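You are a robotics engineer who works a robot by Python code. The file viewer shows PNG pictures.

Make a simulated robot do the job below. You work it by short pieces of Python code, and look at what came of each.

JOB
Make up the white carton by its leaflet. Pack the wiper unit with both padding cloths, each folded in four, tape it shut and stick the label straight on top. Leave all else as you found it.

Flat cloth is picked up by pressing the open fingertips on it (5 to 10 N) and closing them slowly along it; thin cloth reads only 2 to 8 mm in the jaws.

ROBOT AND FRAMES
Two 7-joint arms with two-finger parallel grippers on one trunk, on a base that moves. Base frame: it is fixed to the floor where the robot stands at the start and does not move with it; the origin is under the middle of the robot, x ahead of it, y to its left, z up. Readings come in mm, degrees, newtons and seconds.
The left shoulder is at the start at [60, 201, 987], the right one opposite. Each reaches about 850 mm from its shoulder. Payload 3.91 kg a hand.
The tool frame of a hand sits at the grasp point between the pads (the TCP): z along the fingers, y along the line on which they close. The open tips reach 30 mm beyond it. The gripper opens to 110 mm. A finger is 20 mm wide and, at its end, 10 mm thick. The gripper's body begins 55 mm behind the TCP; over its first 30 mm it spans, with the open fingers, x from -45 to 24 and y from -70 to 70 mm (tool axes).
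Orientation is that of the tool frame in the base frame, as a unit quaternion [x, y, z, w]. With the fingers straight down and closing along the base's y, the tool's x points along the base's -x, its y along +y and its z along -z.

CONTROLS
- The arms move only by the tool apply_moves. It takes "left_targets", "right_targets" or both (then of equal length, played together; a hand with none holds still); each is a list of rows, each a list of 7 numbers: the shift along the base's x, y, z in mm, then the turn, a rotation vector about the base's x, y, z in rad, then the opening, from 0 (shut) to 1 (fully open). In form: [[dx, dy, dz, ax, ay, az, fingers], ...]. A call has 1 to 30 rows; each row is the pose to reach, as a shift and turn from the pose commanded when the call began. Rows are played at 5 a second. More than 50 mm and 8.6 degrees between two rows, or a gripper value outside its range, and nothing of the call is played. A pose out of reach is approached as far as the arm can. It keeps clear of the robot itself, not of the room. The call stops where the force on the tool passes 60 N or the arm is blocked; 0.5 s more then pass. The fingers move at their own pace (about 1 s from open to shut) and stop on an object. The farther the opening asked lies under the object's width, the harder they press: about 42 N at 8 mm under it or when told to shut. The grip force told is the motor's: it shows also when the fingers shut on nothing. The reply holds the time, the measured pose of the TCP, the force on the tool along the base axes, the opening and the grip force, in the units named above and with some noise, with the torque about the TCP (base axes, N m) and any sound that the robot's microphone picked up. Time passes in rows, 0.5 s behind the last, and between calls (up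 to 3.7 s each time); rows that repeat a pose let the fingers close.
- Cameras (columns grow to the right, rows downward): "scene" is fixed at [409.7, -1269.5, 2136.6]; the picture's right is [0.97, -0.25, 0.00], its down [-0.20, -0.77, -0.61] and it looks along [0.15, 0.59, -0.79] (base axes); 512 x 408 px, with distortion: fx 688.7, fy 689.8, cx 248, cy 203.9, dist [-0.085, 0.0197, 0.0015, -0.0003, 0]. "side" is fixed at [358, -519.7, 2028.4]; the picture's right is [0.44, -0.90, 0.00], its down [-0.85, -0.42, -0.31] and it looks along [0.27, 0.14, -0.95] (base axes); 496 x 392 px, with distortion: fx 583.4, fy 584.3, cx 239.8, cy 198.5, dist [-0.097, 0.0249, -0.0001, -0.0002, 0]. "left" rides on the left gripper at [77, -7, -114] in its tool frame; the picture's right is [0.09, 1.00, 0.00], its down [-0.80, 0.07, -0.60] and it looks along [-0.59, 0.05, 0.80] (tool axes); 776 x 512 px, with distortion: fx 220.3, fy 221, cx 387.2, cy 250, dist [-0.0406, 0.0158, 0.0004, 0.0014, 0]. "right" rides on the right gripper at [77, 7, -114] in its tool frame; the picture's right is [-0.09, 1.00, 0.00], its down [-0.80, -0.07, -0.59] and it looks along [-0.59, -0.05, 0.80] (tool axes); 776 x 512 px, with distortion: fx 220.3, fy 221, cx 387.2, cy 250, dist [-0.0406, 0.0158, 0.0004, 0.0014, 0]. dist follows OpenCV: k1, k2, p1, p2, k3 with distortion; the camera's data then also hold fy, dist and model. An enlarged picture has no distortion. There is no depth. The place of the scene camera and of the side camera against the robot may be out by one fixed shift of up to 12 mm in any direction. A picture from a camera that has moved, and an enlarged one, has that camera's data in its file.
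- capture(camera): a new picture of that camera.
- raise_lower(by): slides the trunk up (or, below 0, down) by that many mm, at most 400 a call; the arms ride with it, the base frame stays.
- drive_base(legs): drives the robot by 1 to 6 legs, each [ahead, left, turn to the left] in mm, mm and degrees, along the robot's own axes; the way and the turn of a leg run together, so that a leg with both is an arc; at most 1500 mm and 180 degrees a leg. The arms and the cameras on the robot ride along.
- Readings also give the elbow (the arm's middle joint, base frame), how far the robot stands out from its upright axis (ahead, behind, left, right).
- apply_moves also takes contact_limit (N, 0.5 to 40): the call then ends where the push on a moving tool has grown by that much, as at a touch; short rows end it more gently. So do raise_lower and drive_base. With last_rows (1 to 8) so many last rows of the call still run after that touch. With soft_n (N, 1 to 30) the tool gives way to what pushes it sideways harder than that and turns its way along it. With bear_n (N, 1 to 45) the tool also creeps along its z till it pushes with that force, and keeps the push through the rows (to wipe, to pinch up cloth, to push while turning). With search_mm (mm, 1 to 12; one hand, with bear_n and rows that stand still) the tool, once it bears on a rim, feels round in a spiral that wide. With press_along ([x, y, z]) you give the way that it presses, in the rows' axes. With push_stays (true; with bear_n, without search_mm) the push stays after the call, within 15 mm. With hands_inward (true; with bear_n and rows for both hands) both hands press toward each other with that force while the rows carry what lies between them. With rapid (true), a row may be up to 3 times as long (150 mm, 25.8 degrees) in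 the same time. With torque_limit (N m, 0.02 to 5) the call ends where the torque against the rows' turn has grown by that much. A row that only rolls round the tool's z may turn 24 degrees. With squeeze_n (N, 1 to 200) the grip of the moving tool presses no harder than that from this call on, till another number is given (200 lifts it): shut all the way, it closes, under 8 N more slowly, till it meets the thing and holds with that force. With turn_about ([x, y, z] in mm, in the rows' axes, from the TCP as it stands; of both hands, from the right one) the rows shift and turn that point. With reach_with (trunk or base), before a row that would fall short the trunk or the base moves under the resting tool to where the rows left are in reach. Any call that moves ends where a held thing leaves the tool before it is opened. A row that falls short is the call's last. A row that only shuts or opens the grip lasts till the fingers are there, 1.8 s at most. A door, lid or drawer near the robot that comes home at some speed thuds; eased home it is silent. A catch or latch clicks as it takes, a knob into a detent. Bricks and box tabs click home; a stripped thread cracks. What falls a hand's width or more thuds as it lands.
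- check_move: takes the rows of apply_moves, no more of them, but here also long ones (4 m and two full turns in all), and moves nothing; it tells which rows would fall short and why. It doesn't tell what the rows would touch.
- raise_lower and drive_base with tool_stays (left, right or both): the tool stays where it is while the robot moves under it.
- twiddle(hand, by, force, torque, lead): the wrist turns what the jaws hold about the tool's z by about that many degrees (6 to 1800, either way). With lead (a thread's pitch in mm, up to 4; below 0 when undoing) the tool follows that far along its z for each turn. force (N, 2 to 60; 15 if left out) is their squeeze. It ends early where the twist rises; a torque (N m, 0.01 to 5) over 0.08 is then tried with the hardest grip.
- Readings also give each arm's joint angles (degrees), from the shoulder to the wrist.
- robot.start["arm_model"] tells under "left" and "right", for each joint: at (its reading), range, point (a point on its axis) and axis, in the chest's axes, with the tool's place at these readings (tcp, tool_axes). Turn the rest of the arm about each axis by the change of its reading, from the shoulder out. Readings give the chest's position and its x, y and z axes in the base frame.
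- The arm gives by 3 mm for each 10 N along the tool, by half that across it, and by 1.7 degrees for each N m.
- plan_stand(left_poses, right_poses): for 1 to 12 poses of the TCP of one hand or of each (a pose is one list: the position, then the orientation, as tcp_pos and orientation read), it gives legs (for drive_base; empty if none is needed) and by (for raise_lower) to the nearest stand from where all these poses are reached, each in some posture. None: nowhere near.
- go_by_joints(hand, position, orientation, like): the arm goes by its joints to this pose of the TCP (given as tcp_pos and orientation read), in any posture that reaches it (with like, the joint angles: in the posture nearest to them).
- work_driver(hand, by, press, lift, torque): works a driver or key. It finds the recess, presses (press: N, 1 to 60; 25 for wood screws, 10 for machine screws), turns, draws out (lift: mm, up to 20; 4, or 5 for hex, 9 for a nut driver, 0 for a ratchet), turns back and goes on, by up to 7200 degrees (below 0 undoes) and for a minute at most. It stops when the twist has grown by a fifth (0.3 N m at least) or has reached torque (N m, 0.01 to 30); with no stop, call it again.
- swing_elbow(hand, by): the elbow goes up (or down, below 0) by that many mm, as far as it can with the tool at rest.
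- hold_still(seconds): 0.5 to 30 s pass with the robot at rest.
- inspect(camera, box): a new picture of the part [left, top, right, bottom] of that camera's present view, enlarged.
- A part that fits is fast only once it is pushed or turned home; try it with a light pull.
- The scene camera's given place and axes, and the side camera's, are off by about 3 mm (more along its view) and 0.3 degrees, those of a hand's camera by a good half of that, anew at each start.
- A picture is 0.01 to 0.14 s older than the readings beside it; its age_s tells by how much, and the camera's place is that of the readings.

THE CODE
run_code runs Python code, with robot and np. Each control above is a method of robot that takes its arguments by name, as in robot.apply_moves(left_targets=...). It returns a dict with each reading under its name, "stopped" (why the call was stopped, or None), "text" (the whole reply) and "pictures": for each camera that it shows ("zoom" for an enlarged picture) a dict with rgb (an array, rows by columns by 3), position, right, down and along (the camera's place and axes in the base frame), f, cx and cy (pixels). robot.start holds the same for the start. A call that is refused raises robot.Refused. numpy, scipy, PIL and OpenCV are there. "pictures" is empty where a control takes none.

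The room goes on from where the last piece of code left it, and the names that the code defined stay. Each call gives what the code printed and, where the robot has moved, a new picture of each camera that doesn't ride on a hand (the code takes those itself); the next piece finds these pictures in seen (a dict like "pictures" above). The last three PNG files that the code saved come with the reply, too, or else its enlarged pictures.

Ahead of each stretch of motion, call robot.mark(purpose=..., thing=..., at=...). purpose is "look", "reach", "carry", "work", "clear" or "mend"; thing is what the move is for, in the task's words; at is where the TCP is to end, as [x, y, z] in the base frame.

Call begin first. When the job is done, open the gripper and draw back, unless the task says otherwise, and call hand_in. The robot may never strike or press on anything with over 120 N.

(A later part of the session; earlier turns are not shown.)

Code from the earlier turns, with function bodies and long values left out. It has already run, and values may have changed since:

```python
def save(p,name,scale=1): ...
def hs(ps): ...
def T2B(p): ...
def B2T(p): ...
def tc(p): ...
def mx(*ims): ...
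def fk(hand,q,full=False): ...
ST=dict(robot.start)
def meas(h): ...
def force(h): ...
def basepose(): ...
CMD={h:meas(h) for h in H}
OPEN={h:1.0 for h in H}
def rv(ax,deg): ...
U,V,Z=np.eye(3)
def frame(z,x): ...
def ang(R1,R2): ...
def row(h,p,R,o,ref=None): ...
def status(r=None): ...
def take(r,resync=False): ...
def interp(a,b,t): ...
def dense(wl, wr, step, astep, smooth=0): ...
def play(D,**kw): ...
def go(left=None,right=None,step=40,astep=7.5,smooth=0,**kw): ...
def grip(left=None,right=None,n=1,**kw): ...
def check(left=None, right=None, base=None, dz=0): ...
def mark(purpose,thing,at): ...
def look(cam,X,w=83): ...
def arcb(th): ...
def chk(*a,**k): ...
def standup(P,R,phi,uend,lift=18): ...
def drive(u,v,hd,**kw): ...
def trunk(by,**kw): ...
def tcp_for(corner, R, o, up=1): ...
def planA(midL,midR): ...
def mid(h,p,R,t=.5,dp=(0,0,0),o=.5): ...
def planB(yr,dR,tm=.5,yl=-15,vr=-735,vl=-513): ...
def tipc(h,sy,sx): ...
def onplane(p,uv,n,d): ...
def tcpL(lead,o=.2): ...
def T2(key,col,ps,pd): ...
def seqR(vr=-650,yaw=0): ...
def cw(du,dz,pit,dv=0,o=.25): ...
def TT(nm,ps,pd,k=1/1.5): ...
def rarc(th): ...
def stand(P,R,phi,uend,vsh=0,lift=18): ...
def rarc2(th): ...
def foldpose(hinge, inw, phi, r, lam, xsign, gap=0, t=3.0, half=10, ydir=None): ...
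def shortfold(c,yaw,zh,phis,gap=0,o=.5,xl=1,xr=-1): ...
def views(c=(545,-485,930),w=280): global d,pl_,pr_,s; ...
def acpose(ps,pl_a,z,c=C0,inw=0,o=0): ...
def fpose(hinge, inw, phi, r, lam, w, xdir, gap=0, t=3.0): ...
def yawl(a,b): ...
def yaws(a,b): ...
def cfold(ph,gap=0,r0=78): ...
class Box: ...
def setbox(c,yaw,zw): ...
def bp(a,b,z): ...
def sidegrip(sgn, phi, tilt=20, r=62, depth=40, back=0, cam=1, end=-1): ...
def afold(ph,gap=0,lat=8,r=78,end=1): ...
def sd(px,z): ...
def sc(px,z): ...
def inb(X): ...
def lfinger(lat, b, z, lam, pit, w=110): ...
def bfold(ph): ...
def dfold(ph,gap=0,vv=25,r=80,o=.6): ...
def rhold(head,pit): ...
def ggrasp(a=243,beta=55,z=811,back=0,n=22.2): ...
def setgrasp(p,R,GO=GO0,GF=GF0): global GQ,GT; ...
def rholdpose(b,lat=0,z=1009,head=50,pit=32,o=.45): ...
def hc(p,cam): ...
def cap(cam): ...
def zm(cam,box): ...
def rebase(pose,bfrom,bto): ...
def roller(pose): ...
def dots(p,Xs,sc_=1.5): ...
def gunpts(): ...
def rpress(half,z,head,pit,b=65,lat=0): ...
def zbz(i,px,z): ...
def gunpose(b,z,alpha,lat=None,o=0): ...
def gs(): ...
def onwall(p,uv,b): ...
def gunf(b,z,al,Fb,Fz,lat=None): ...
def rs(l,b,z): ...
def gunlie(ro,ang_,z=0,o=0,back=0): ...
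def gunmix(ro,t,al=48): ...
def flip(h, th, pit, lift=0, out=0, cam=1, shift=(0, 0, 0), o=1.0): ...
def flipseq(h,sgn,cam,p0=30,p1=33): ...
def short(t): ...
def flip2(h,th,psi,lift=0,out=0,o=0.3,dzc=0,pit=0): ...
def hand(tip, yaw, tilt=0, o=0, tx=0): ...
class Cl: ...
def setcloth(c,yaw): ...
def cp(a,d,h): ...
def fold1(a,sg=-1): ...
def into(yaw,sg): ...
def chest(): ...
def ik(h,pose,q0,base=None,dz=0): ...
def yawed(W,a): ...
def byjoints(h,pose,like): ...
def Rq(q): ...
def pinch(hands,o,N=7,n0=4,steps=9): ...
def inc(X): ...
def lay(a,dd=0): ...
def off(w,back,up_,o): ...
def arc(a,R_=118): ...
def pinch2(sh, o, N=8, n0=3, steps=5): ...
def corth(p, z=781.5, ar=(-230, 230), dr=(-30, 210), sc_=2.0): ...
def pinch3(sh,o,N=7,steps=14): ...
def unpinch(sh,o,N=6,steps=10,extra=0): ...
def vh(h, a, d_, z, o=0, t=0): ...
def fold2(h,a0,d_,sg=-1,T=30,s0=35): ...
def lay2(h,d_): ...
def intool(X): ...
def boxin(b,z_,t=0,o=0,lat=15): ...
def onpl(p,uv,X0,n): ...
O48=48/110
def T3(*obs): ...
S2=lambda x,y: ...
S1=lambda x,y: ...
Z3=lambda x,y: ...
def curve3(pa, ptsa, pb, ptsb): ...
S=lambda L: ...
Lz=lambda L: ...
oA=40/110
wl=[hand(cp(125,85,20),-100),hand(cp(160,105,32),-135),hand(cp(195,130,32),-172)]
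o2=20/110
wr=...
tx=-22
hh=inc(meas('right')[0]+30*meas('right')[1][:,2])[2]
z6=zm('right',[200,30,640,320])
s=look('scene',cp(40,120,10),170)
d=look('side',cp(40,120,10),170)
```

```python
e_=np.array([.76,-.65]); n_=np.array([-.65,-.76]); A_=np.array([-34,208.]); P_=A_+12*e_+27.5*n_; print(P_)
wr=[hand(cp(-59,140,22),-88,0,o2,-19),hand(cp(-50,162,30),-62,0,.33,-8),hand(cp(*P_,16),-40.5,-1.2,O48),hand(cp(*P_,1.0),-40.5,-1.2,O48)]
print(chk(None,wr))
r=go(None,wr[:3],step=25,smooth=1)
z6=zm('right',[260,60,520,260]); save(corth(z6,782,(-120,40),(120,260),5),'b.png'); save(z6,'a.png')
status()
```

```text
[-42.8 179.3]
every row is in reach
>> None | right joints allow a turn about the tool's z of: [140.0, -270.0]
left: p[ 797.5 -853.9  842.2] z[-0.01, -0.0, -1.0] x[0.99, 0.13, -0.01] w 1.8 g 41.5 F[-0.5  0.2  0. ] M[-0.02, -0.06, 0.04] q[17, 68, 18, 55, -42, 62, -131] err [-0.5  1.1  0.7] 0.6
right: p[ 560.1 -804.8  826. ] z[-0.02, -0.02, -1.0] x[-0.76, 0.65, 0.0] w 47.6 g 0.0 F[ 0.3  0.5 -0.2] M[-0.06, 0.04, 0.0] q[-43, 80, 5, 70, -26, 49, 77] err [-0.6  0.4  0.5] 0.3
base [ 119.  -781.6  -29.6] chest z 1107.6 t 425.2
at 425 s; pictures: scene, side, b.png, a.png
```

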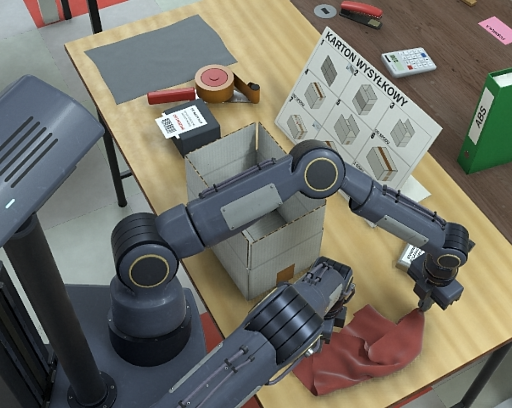

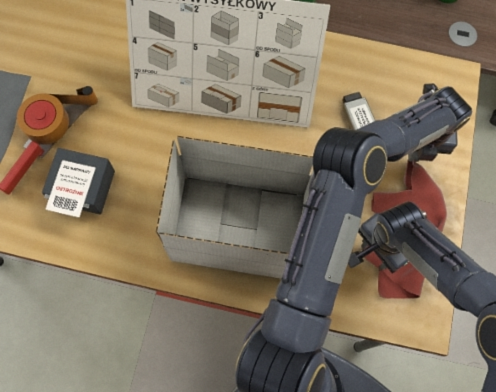

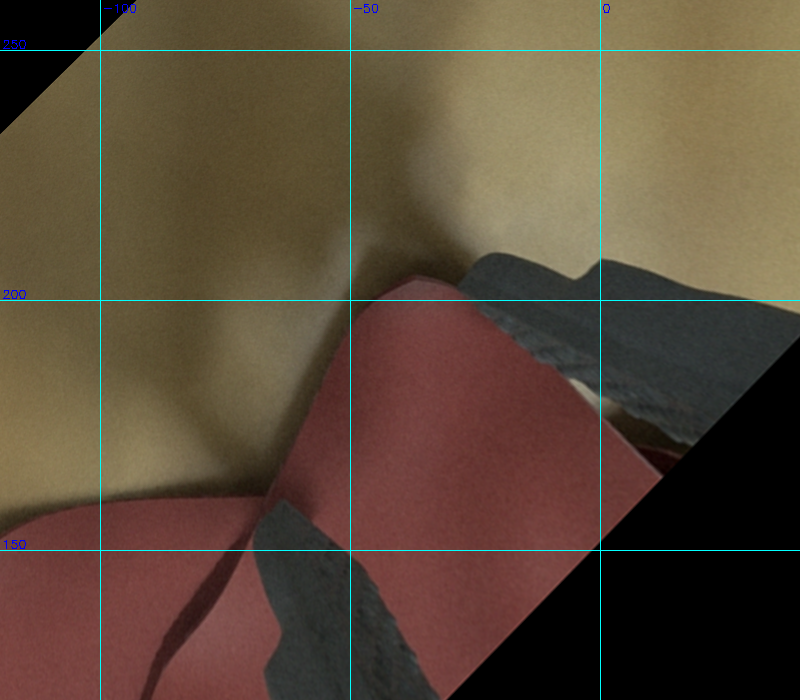

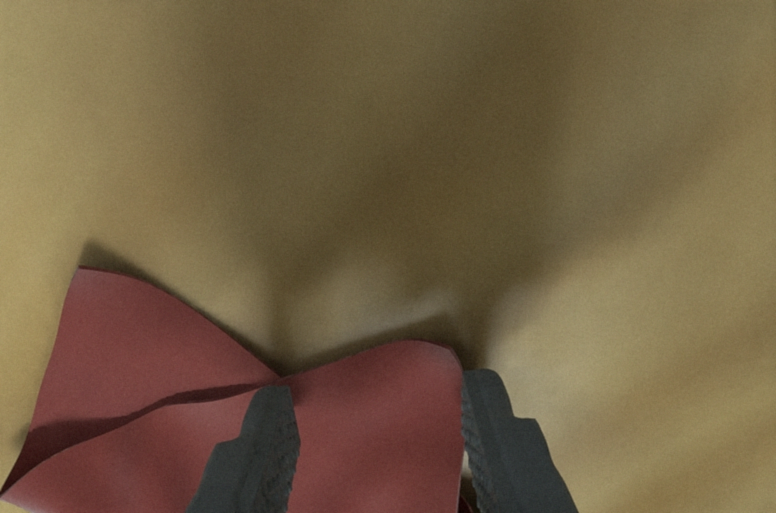

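```python
P_=P_+3*n_+2*e_
r=go(None,[hand(cp(*P_,1.0),-40.5,-1.2,O48)],step=8)
def pinch(hands,o,N=7,n0=2,steps=9):
    # last step is a long one so the order to shut is not left out
    seq=[float(x) for x in np.linspace(o,11/110,steps)[1:]]
    args={h+'_targets':[[0,0,0,0,0,0,o]]*n0+[[0,0,0,0,0,0,x] for x in seq]+[[0,0,0,0,0,0,0]]*3 for h in hands}
    r=take(robot.apply_moves(**args,bear_n=N),True)
    for h in hands: OPEN[h]=0
    return r
r=pinch(['right'],O48,7,steps=8)
CMD['right']=(meas('right')[0]-0.42*force('right')[2]*Z,hand((0,0,0),-40.5,-1.2)[1])
status()
z6=zm('right',[260,60,520,260]); save(z6,'a.png')
s=look('scene',cp(40,120,10),170); d=look('side',cp(40,120,10),170); save(hs([s,d]),'c.png',1.4)
```

```text
>> None | right joints allow a turn about the tool's z of: [140.0, -270.0]
>> None | right joints allow a turn about the tool's z of: [140.0, -270.0]
left: p[ 797.4 -854.   842.2] z[-0.01, -0.0, -1.0] x[0.99, 0.13, -0.01] w 1.8 g 41.9 F[-0.4  0.3  0.3] M[-0.03, -0.04, 0.03] q[17, 68, 18, 55, -42, 62, -131] err [0. 0. 0.] 0.0
right: p[ 559.9 -808.7  812.8] z[-0.01, -0.02, -1.0] x[-0.76, 0.65, -0.0] w 3.0 g 11.2 F[ 0.9 -0.4  6.8] M[-0.13, 0.06, 0.01] q[-42, 81, 5, 70, -28, 47, 78] err [0.  0.  2.9] 0.3
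base [ 119.  -781.7  -29.6] chest z 1107.8 t 433.8
at 434 s; pictures: scene, side, a.png, c.png
```

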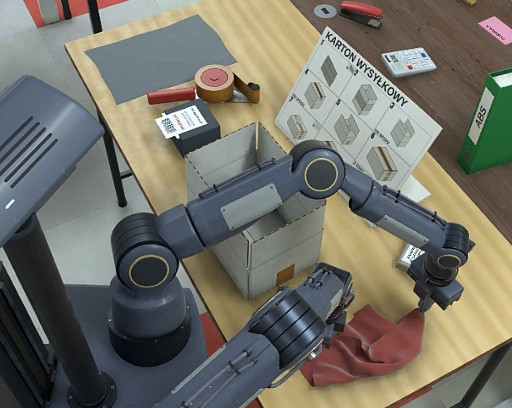

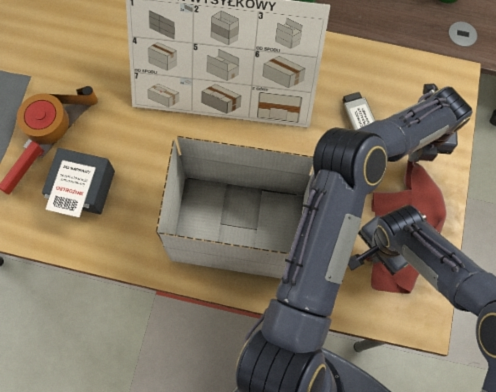

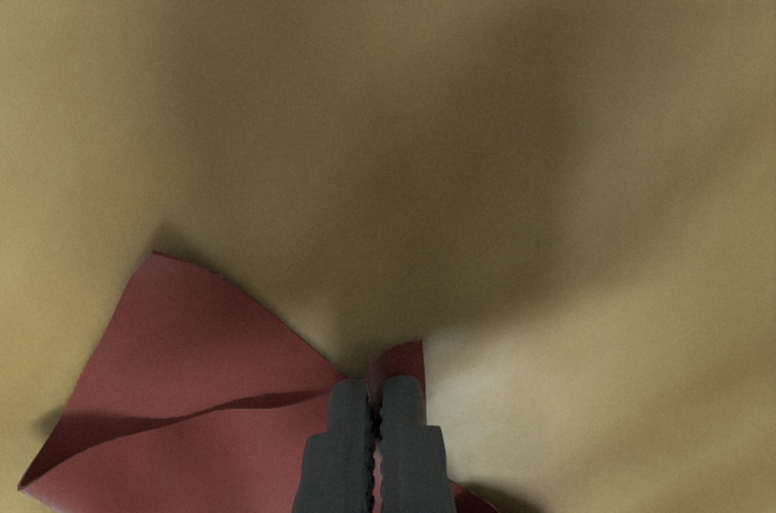

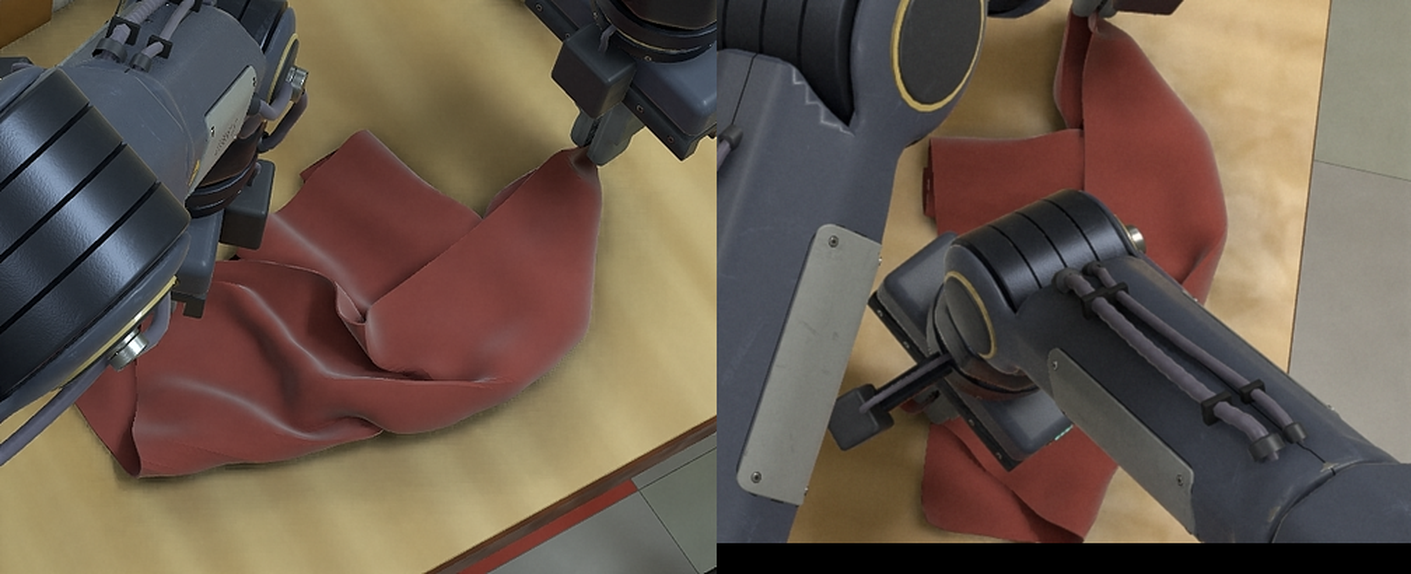

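```python
wl=[hand(cp(194,130,40),-174),hand(cp(185,120,120),-178),hand(cp(168,100,270),-180)]
wr=[hand(cp(P_[0]-2,P_[1],22),-38),hand(cp(-95,150,120),-15),hand(cp(-152,100,270),0)]
print(chk(wl,wr))
mark('mend','red padding cloth (open it)',wr[-1][0])
r=go(wl[:1],wr[:1],step=12); status()
if ST['right_width']>1.2:
    r=go(wl[1:],wr[1:],step=28,smooth=1); status()
s=look('scene',cp(0,100,150),230); save(s,'a.png',2)
pl_,pr_=cap('left'),cap('right'); save(hs([pl_,pr_]),'c.png')
```

```text
every row is in reach
>> None | left joints allow a turn about the tool's z of: [40.0, -340.0] / right joints allow a turn about the tool's z of: [140.0, -260.0]
left: p[ 796.9 -855.3  849.3] z[0.0, 0.0, -1.0] x[0.99, 0.11, 0.0] w 1.8 g 41.8 F[-0.5  0.3  0.2] M[-0.03, -0.05, 0.04] q[16, 67, 18, 56, -42, 62, -132] err [-0.1 -0.3 -0.2] 0.2
right: p[ 557.1 -809.4  831.1] z[-0.0, -0.0, -1.0] x[-0.79, 0.61, -0.0] w 2.8 g 11.2 F[ 0.5  0.3 -0.2] M[-0.06, 0.05, -0.02] q[-42, 78, 6, 72, -28, 47, 75] err [-0.7 -0.1 -0.4] 0.3
base [ 119.  -781.6  -29.6] chest z 1107.7 t 434.6
>> None | left joints allow a turn about the tool's z of: [40.0, -330.0] / right joints allow a turn about the tool's z of: [180.0, -240.0]
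left: p[ 771.1 -884.8 1079.8] z[-0.0, -0.0, -1.0] x[1.0, 0.0, -0.0] w 1.8 g 42.4 F[-0.5  0.1 -0.1] M[0.01, -0.06, 0.04] q[6, 50, 23, 50, -37, 87, -138] err [0.1 0.2 0.3] 0.3
right: p[ 450.8 -885.1 1079.4] z[0.0, 0.0, -1.0] x[-1.0, -0.0, -0.0] w 2.8 g 11.0 F[ 0.4  0.3 -0.1] M[-0.04, 0.04, -0.02] q[-33, 36, 22, 97, -27, 68, 38] err [-0.2 -0.1 -0.1] 0.1
base [ 119.  -781.6  -29.6] chest z 1107.9 t 437.3
at 440 s; pictures: scene, side, a.png, c.png
```

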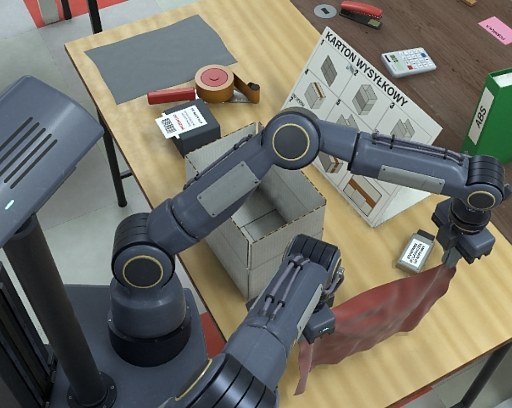

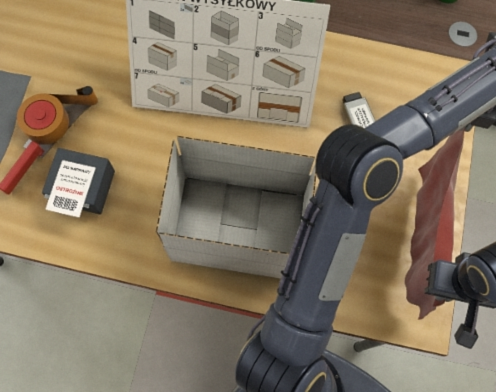

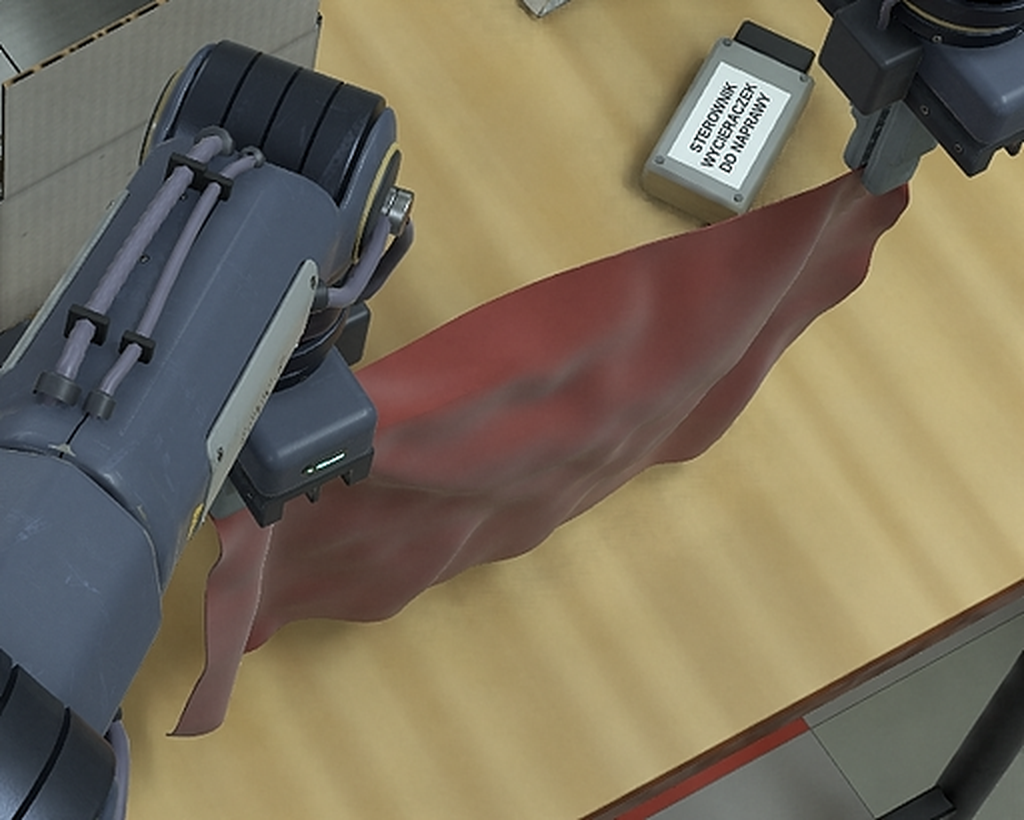

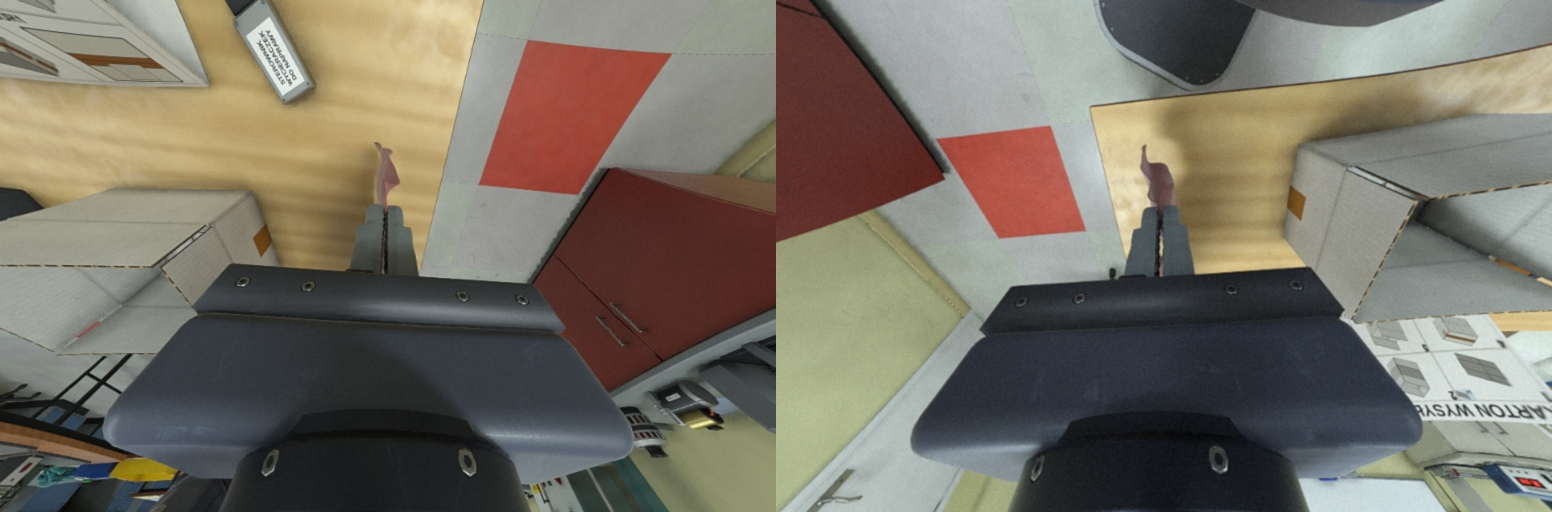

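```python
d=look('side',cp(0,100,150),230)
print('near low',T3((s,(168/2,735/2)),(pr_,(1143-776,146))))
for q in ((690,460),(545,540),(385,620),(250,650),(865,283)): print(q,inc(onpl(s,(q[0]/2,q[1]/2),cp(0,100,0),V)))
print('far low', [T3((s,(q[0]/2,q[1]/2)),(pl_,(375,142))) for q in ((690,460),(720,435),(865,283))])
save(d,'a.png',1.6); save(hs([zm('left',[330,120,450,230]),zm('right',[330,120,450,230])]),'b.png')
```

```text
near low ([-175.1, 77.0, 94.1], [5.1, 5.1])
(690, 460) [126.2 100.   35.7]
(545, 540) [ 43.4 100.   28.2]
(385, 620) [-46.9 100.   30.7]
(250, 650) [-124.1  100.    78.3]
(865, 283) [200.  100.  144.8]
far low [([160.5, 121.4, -35.8], [2.7, 2.7]), ([167.2, 118.2, -6.0], [0.2, 0.2]), ([198.0, 106.9, 144.1], [7.0, 7.0])]
at 441 s; pictures: a.png, b.png
```

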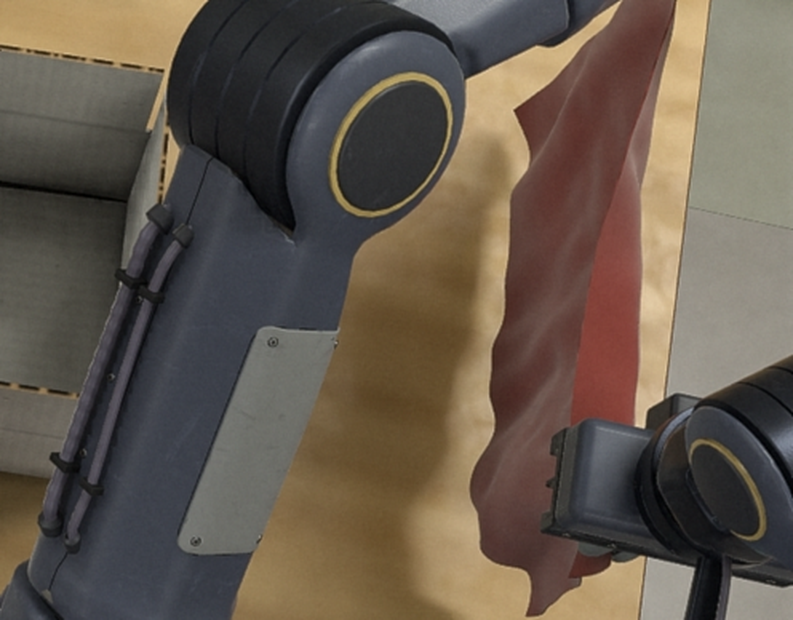

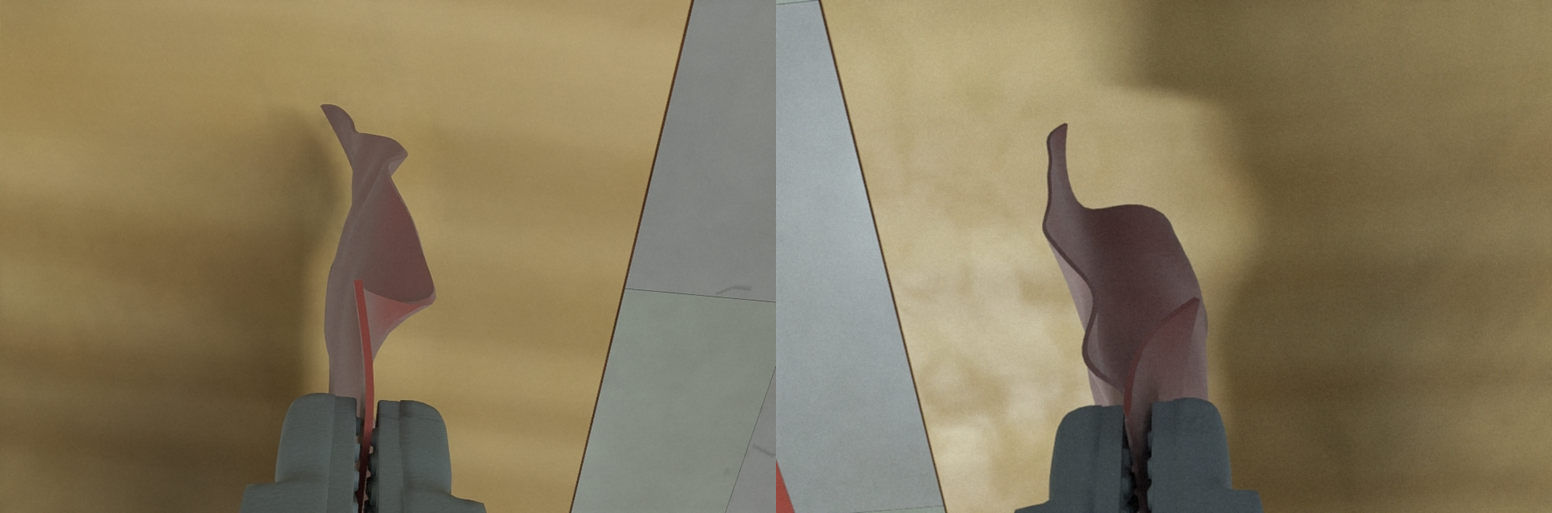

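```python
LL=[(45,266,0),(2,252,0),(-6,238,0),(48,198,2),(118,138,6),(188,72,10),(230,28,14),(240,12,15)]
LR=[(45,240,0),(2,213,0),(-6,199,0),(38,165,0),(98,115,3),(158,62,6),(194,24,9),(203,6,10)]
wl=[hand(cp(166,d_,h_),-180,t_) for d_,h_,t_ in LL]; wr=[hand(cp(-163,d_,h_),y_) for d_,h_,y_ in LR]
print(chk(wl,wr))
mark('mend','red padding cloth (lay flat)',wl[-1][0])
r=go(wl,wr,step=28,smooth=2)
status()
s=look('scene',cp(0,110,0),240); save(s,'a.png',2); save(corth(s,781.5,(-230,230),(-30,290)),'b.png')
pl_,pr_=cap('left'),cap('right'); save(hs([pl_,pr_]),'c.png')
```

```text
every row is in reach
>> None | left joints allow a turn about the tool's z of: [30.0, -360.0] / right joints allow a turn about the tool's z of: [10.0, -240.0]
left: p[ 768.2 -737.3  820.5] z[-0.0, -0.26, -0.97] x[1.0, 0.0, -0.0] w 1.8 g 42.1 F[-1.1  0.2  0.1] M[0.04, 0.05, -0.02] q[41, 58, 27, 76, -37, 44, -154] err [-0.8 -0.1  0. ] 0.2
right: p[ 439.2 -781.7  814.5] z[0.0, 0.0, -1.0] x[-0.99, -0.17, -0.0] w 2.8 g 11.0 F[1.8 0.5 0.1] M[-0.05, 0.01, -0.01] q[-46, 73, 11, 97, -44, 34, 52] err [-0.8  0.3 -1. ] 0.1
base [ 119.  -781.6  -29.6] chest z 1107.6 t 444.4
at 444 s; pictures: scene, side, a.png, b.png, c.png
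```

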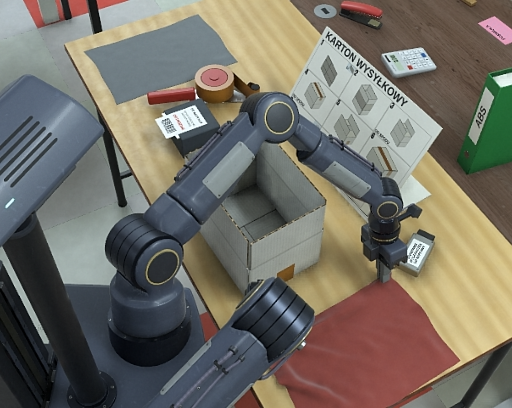

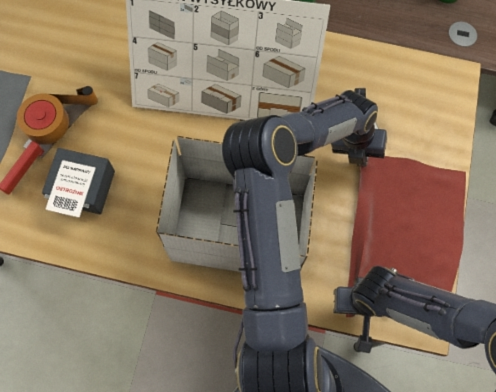

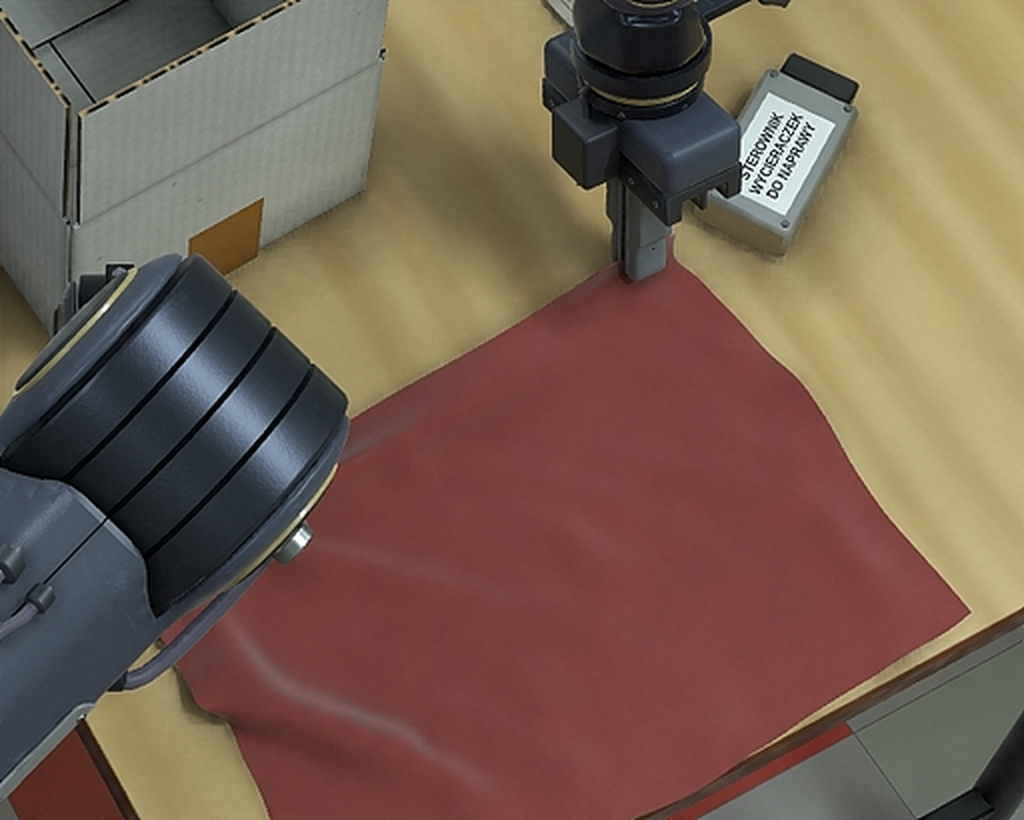

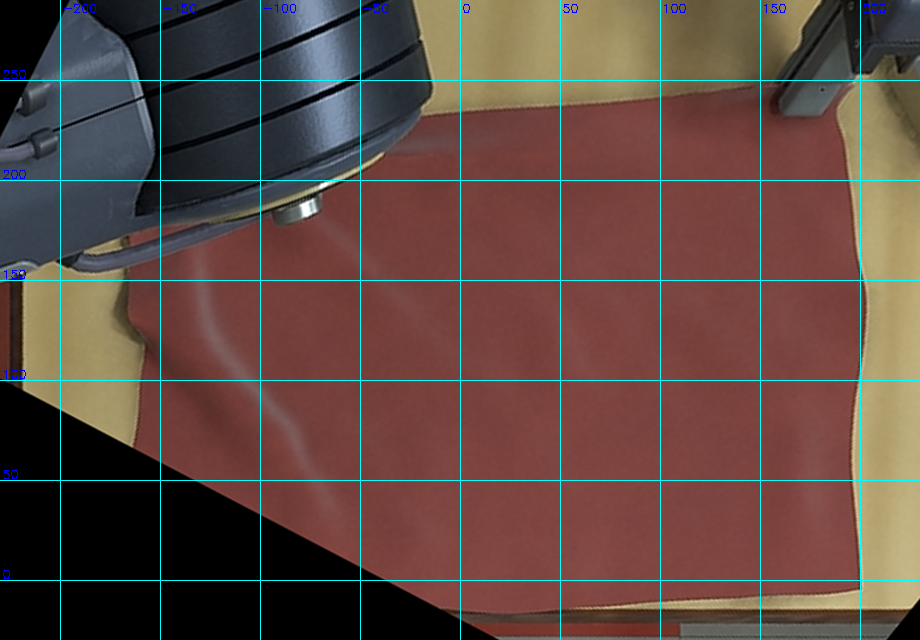

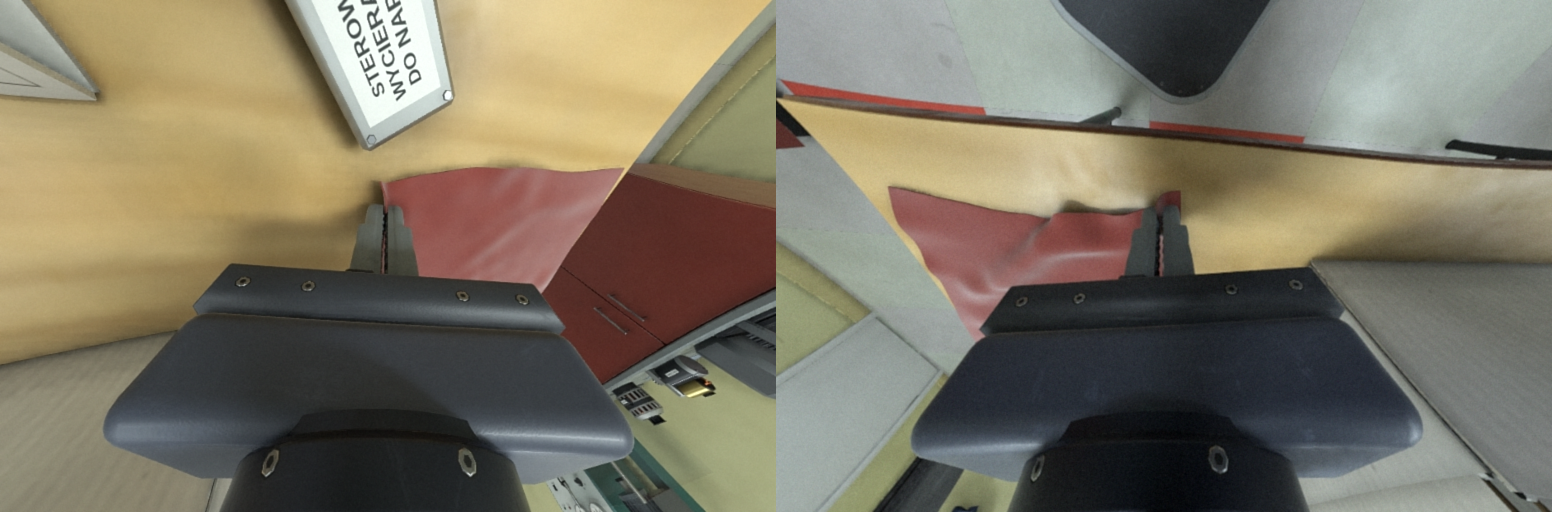

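```python
r=go([hand(cp(165,250,11),-180,15)],[hand(cp(-163,213,0.8),6)],step=10)
r=unpinch({'right':Cl.v*21},44/110,N=5,steps=8)
CMD['right']=(meas('right')[0]-0.42*force('right')[2]*Z,hand((0,0,0),6)[1])
r=go([hand(cp(165,260,12),-180,12,.25)],None)
status()
s=look('scene',cp(0,110,0),240); save(s,'a.png',2); save(corth(s,781.5,(-230,230),(-30,290)),'b.png')
pl_,pr_=cap('left'),cap('right'); save(hs([pl_,pr_]),'c.png')
```

```text
>> None | left joints allow a turn about the tool's z of: [30.0, -360.0] / right joints allow a turn about the tool's z of: [0.0, -240.0]
>> None | right hand out of reach, approached as far as the arm can: row 1 (row 1: the arm would meet the robot's body; short by 2.0 mm and 0.0 degrees) / right joints allow a turn about the tool's z of: [0.0, -240.0]
>> None | left joints allow a turn about the tool's z of: [30.0, -360.0]
left: p[ 767.8 -718.7  820.8] z[-0.0, -0.21, -0.98] x[1.0, 0.0, -0.0] w 27.8 g 0.1 F[-0.3  0.1  0.3] M[0.03, -0.04, -0.01] q[41, 57, 25, 77, -38, 45, -154] err [-0.2  0.  -0. ] 0.3
right: p[ 439.5 -772.3  812.2] z[0.0, 0.0, -1.0] x[-0.99, -0.12, -0.0] w 7.6 g 0.0 F[1.2 0.1 4.5] M[-0.09, 0.03, 0.0] q[-47, 74, 10, 96, -42, 34, 55] err [0.  0.  1.9] 1.0
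base [ 119.  -781.6  -29.6] chest z 1107.6 t 446.9
at 447 s; pictures: scene, side, a.png, b.png, c.png
```

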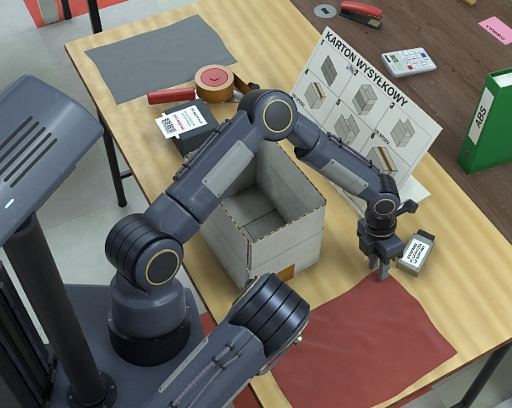

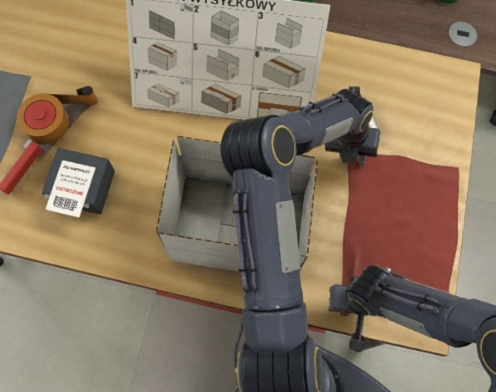

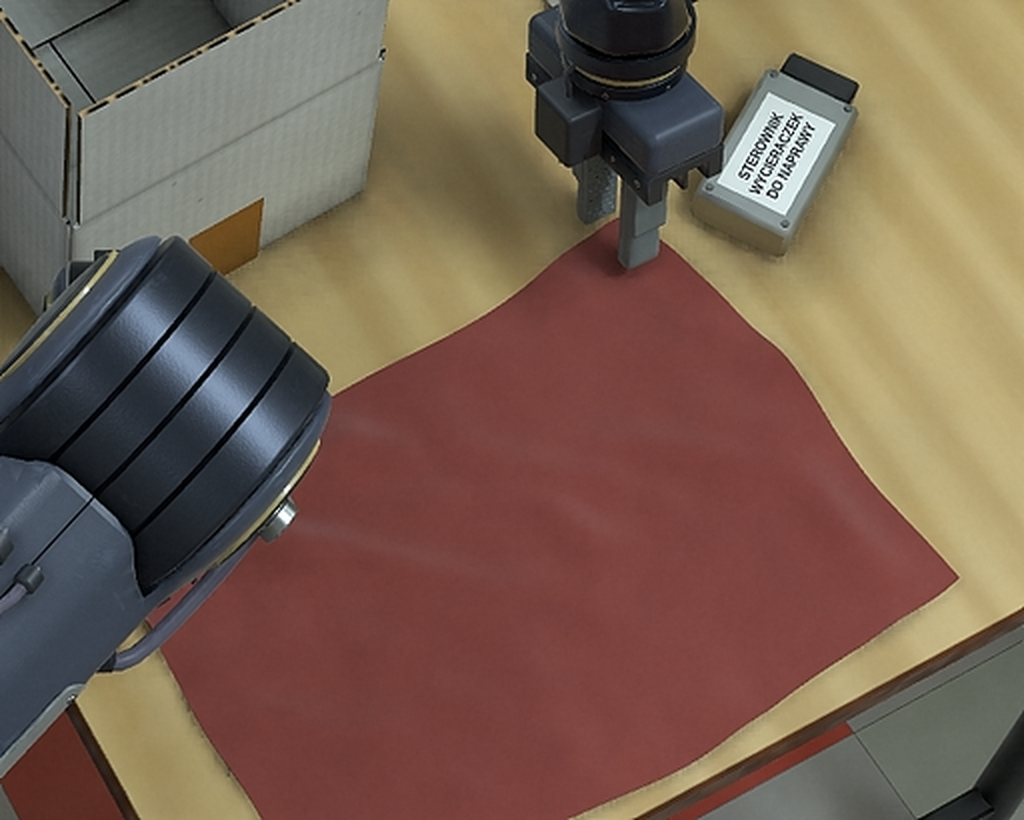

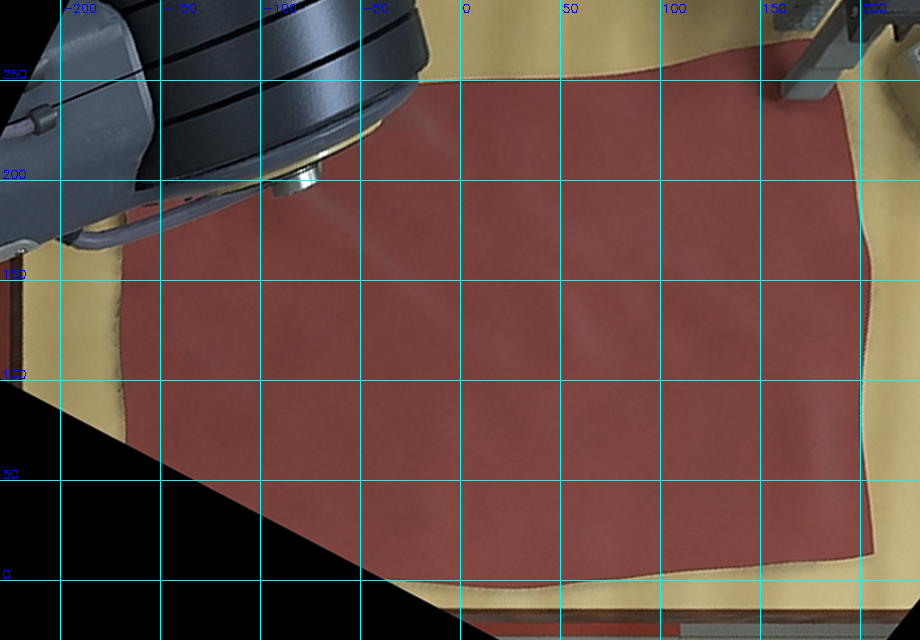

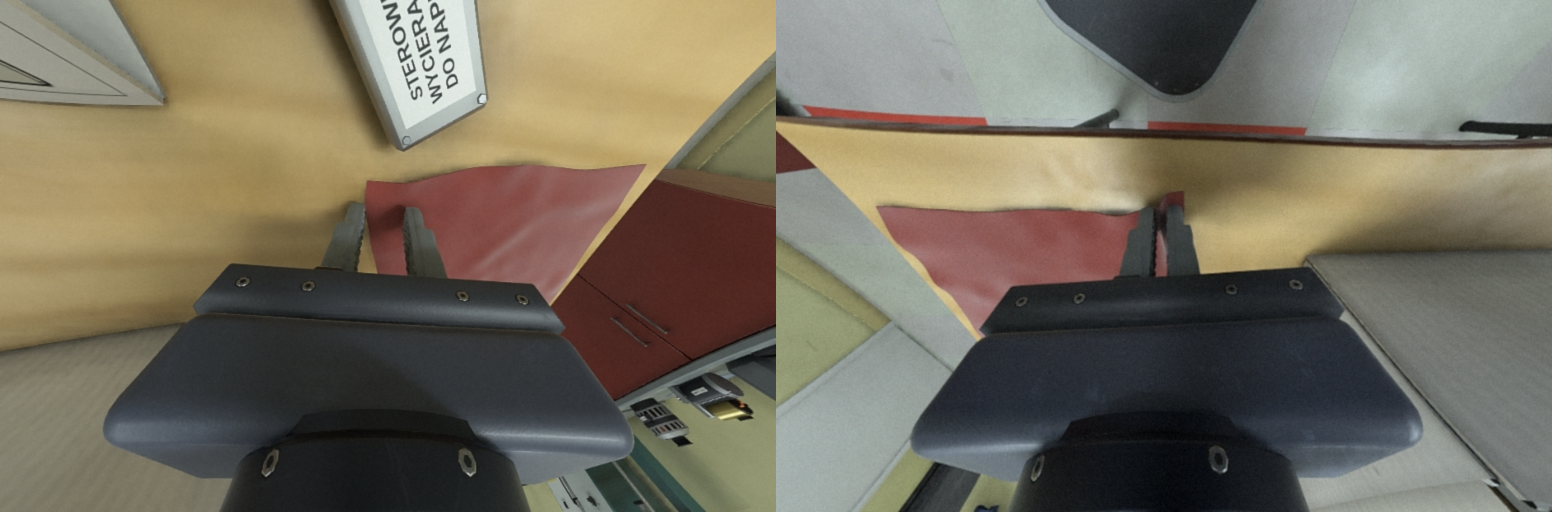

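```python
OPEN['right']=8/110
p0=inc(CMD['right'][0]-30*Z); print(p0)
wr=[hand(cp(p0[0]-1.5*i/4,p0[1]+16*i/4,p0[2]),6+15*i/4,0,(8+36*i/4)/110) for i in range(1,5)]
print(chk(None,wr))
r=play({'right':wr+wr[-1:]},bear_n=4)
CMD['right']=(meas('right')[0]-0.42*force('right')[2]*Z,wr[-1][1])
status()
pr_=cap('right'); save(corth(pr_,781.5,(-230,-60),(-30,290),2.5),'b.png'); pl_=cap('left'); save(corth(pl_,781.5,(60,230),(-30,290),2.5),'c.png')
```

```text
[-163.5  212.7    0.8]
every row is in reach
>> None | right joints allow a turn about the tool's z of: [0.0, -230.0]
left: p[ 767.7 -718.9  820.6] z[-0.0, -0.21, -0.98] x[1.0, 0.0, -0.0] w 27.8 g 0.1 F[-0.3  0.2  0.4] M[0.02, -0.03, -0.01] q[41, 57, 25, 77, -38, 45, -154] err [-0.3 -0.1 -0.2] 0.2
right: p[ 437.8 -757.   812.3] z[0.0, -0.0, -1.0] x[-0.93, -0.37, 0.0] w 43.2 g 0.0 F[ 0.5 -0.7  4.7] M[-0.07, 0.02, -0.01] q[-47, 76, 14, 94, -46, 37, 44] err [0. 0. 2.] 0.7
base [ 119.  -781.7  -29.6] chest z 1107.6 t 448.1
at 448 s; pictures: scene, side, b.png, c.png
```

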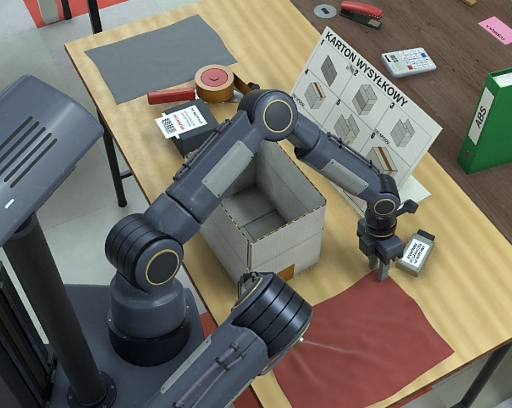

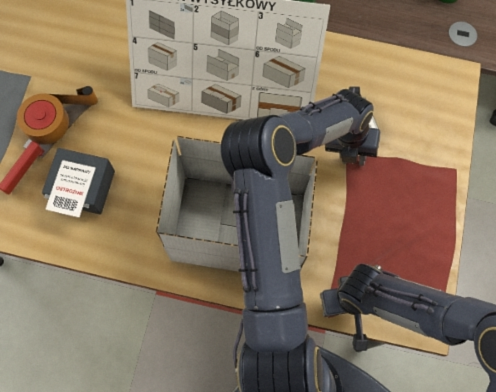

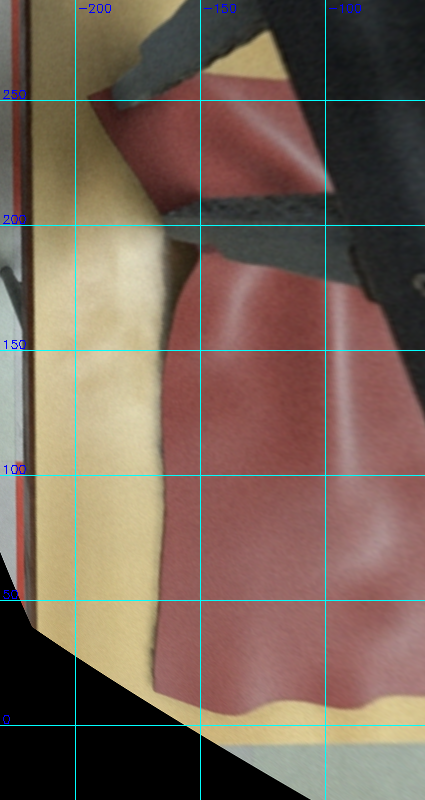

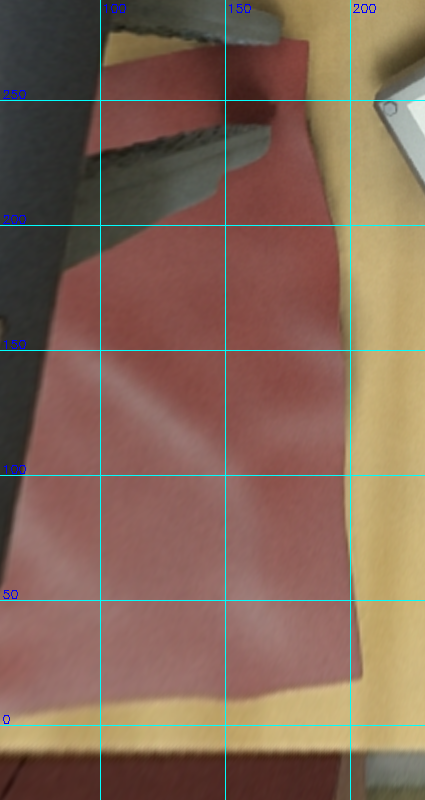

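```python
mark('reach','red padding cloth (midline)',hand(cp(170,157,0),-180)[0])
wl=[hand(cp(165,258,24),-180,10,.3),hand(cp(168,200,26),-180,3,O48),hand(cp(170,157,16),-180,0,O48)]
wr=[hand(cp(-163,226,14),20,0,.4),hand(cp(-150,188,24),8,0,O48),hand(cp(-141,148,16),0,0,O48)]
r=go(wl,wr,step=25,smooth=1)
status()
pl_,pr_=cap('left'),cap('right')
save(hs([corth(pr_,781.5,(-230,-60),(-30,290),2.5),corth(pl_,781.5,(60,230),(-30,290),2.5)]),'b.png')
s=look('scene',cp(0,110,0),240); save(corth(s,781.5,(-230,230),(-30,290)),'a.png')
```

```text
>> None | left joints allow a turn about the tool's z of: [40.0, -360.0] / right joints allow a turn about the tool's z of: [200.0, -240.0]
left: p[ 772.7 -827.7  825.4] z[0.0, -0.0, -1.0] x[1.0, -0.0, 0.0] w 47.6 g 0.1 F[-0.6  0.5  0.8] M[-0.04, -0.07, 0.0] q[20, 64, 16, 66, -44, 55, -136] err [-0.3  0.3 -0.1] 0.2
right: p[ 461.9 -836.8  826.6] z[-0.0, 0.0, -1.0] x[-1.0, -0.02, 0.0] w 47.6 g 0.0 F[ 0.6  0.6 -0.1] M[-0.07, 0.08, 0.0] q[-40, 69, 8, 98, -41, 34, 51] err [-0.1  0.2  1.1] 1.1
base [ 119.  -781.6  -29.6] chest z 1107.6 t 449.7
at 450 s; pictures: scene, side, b.png, a.png
```

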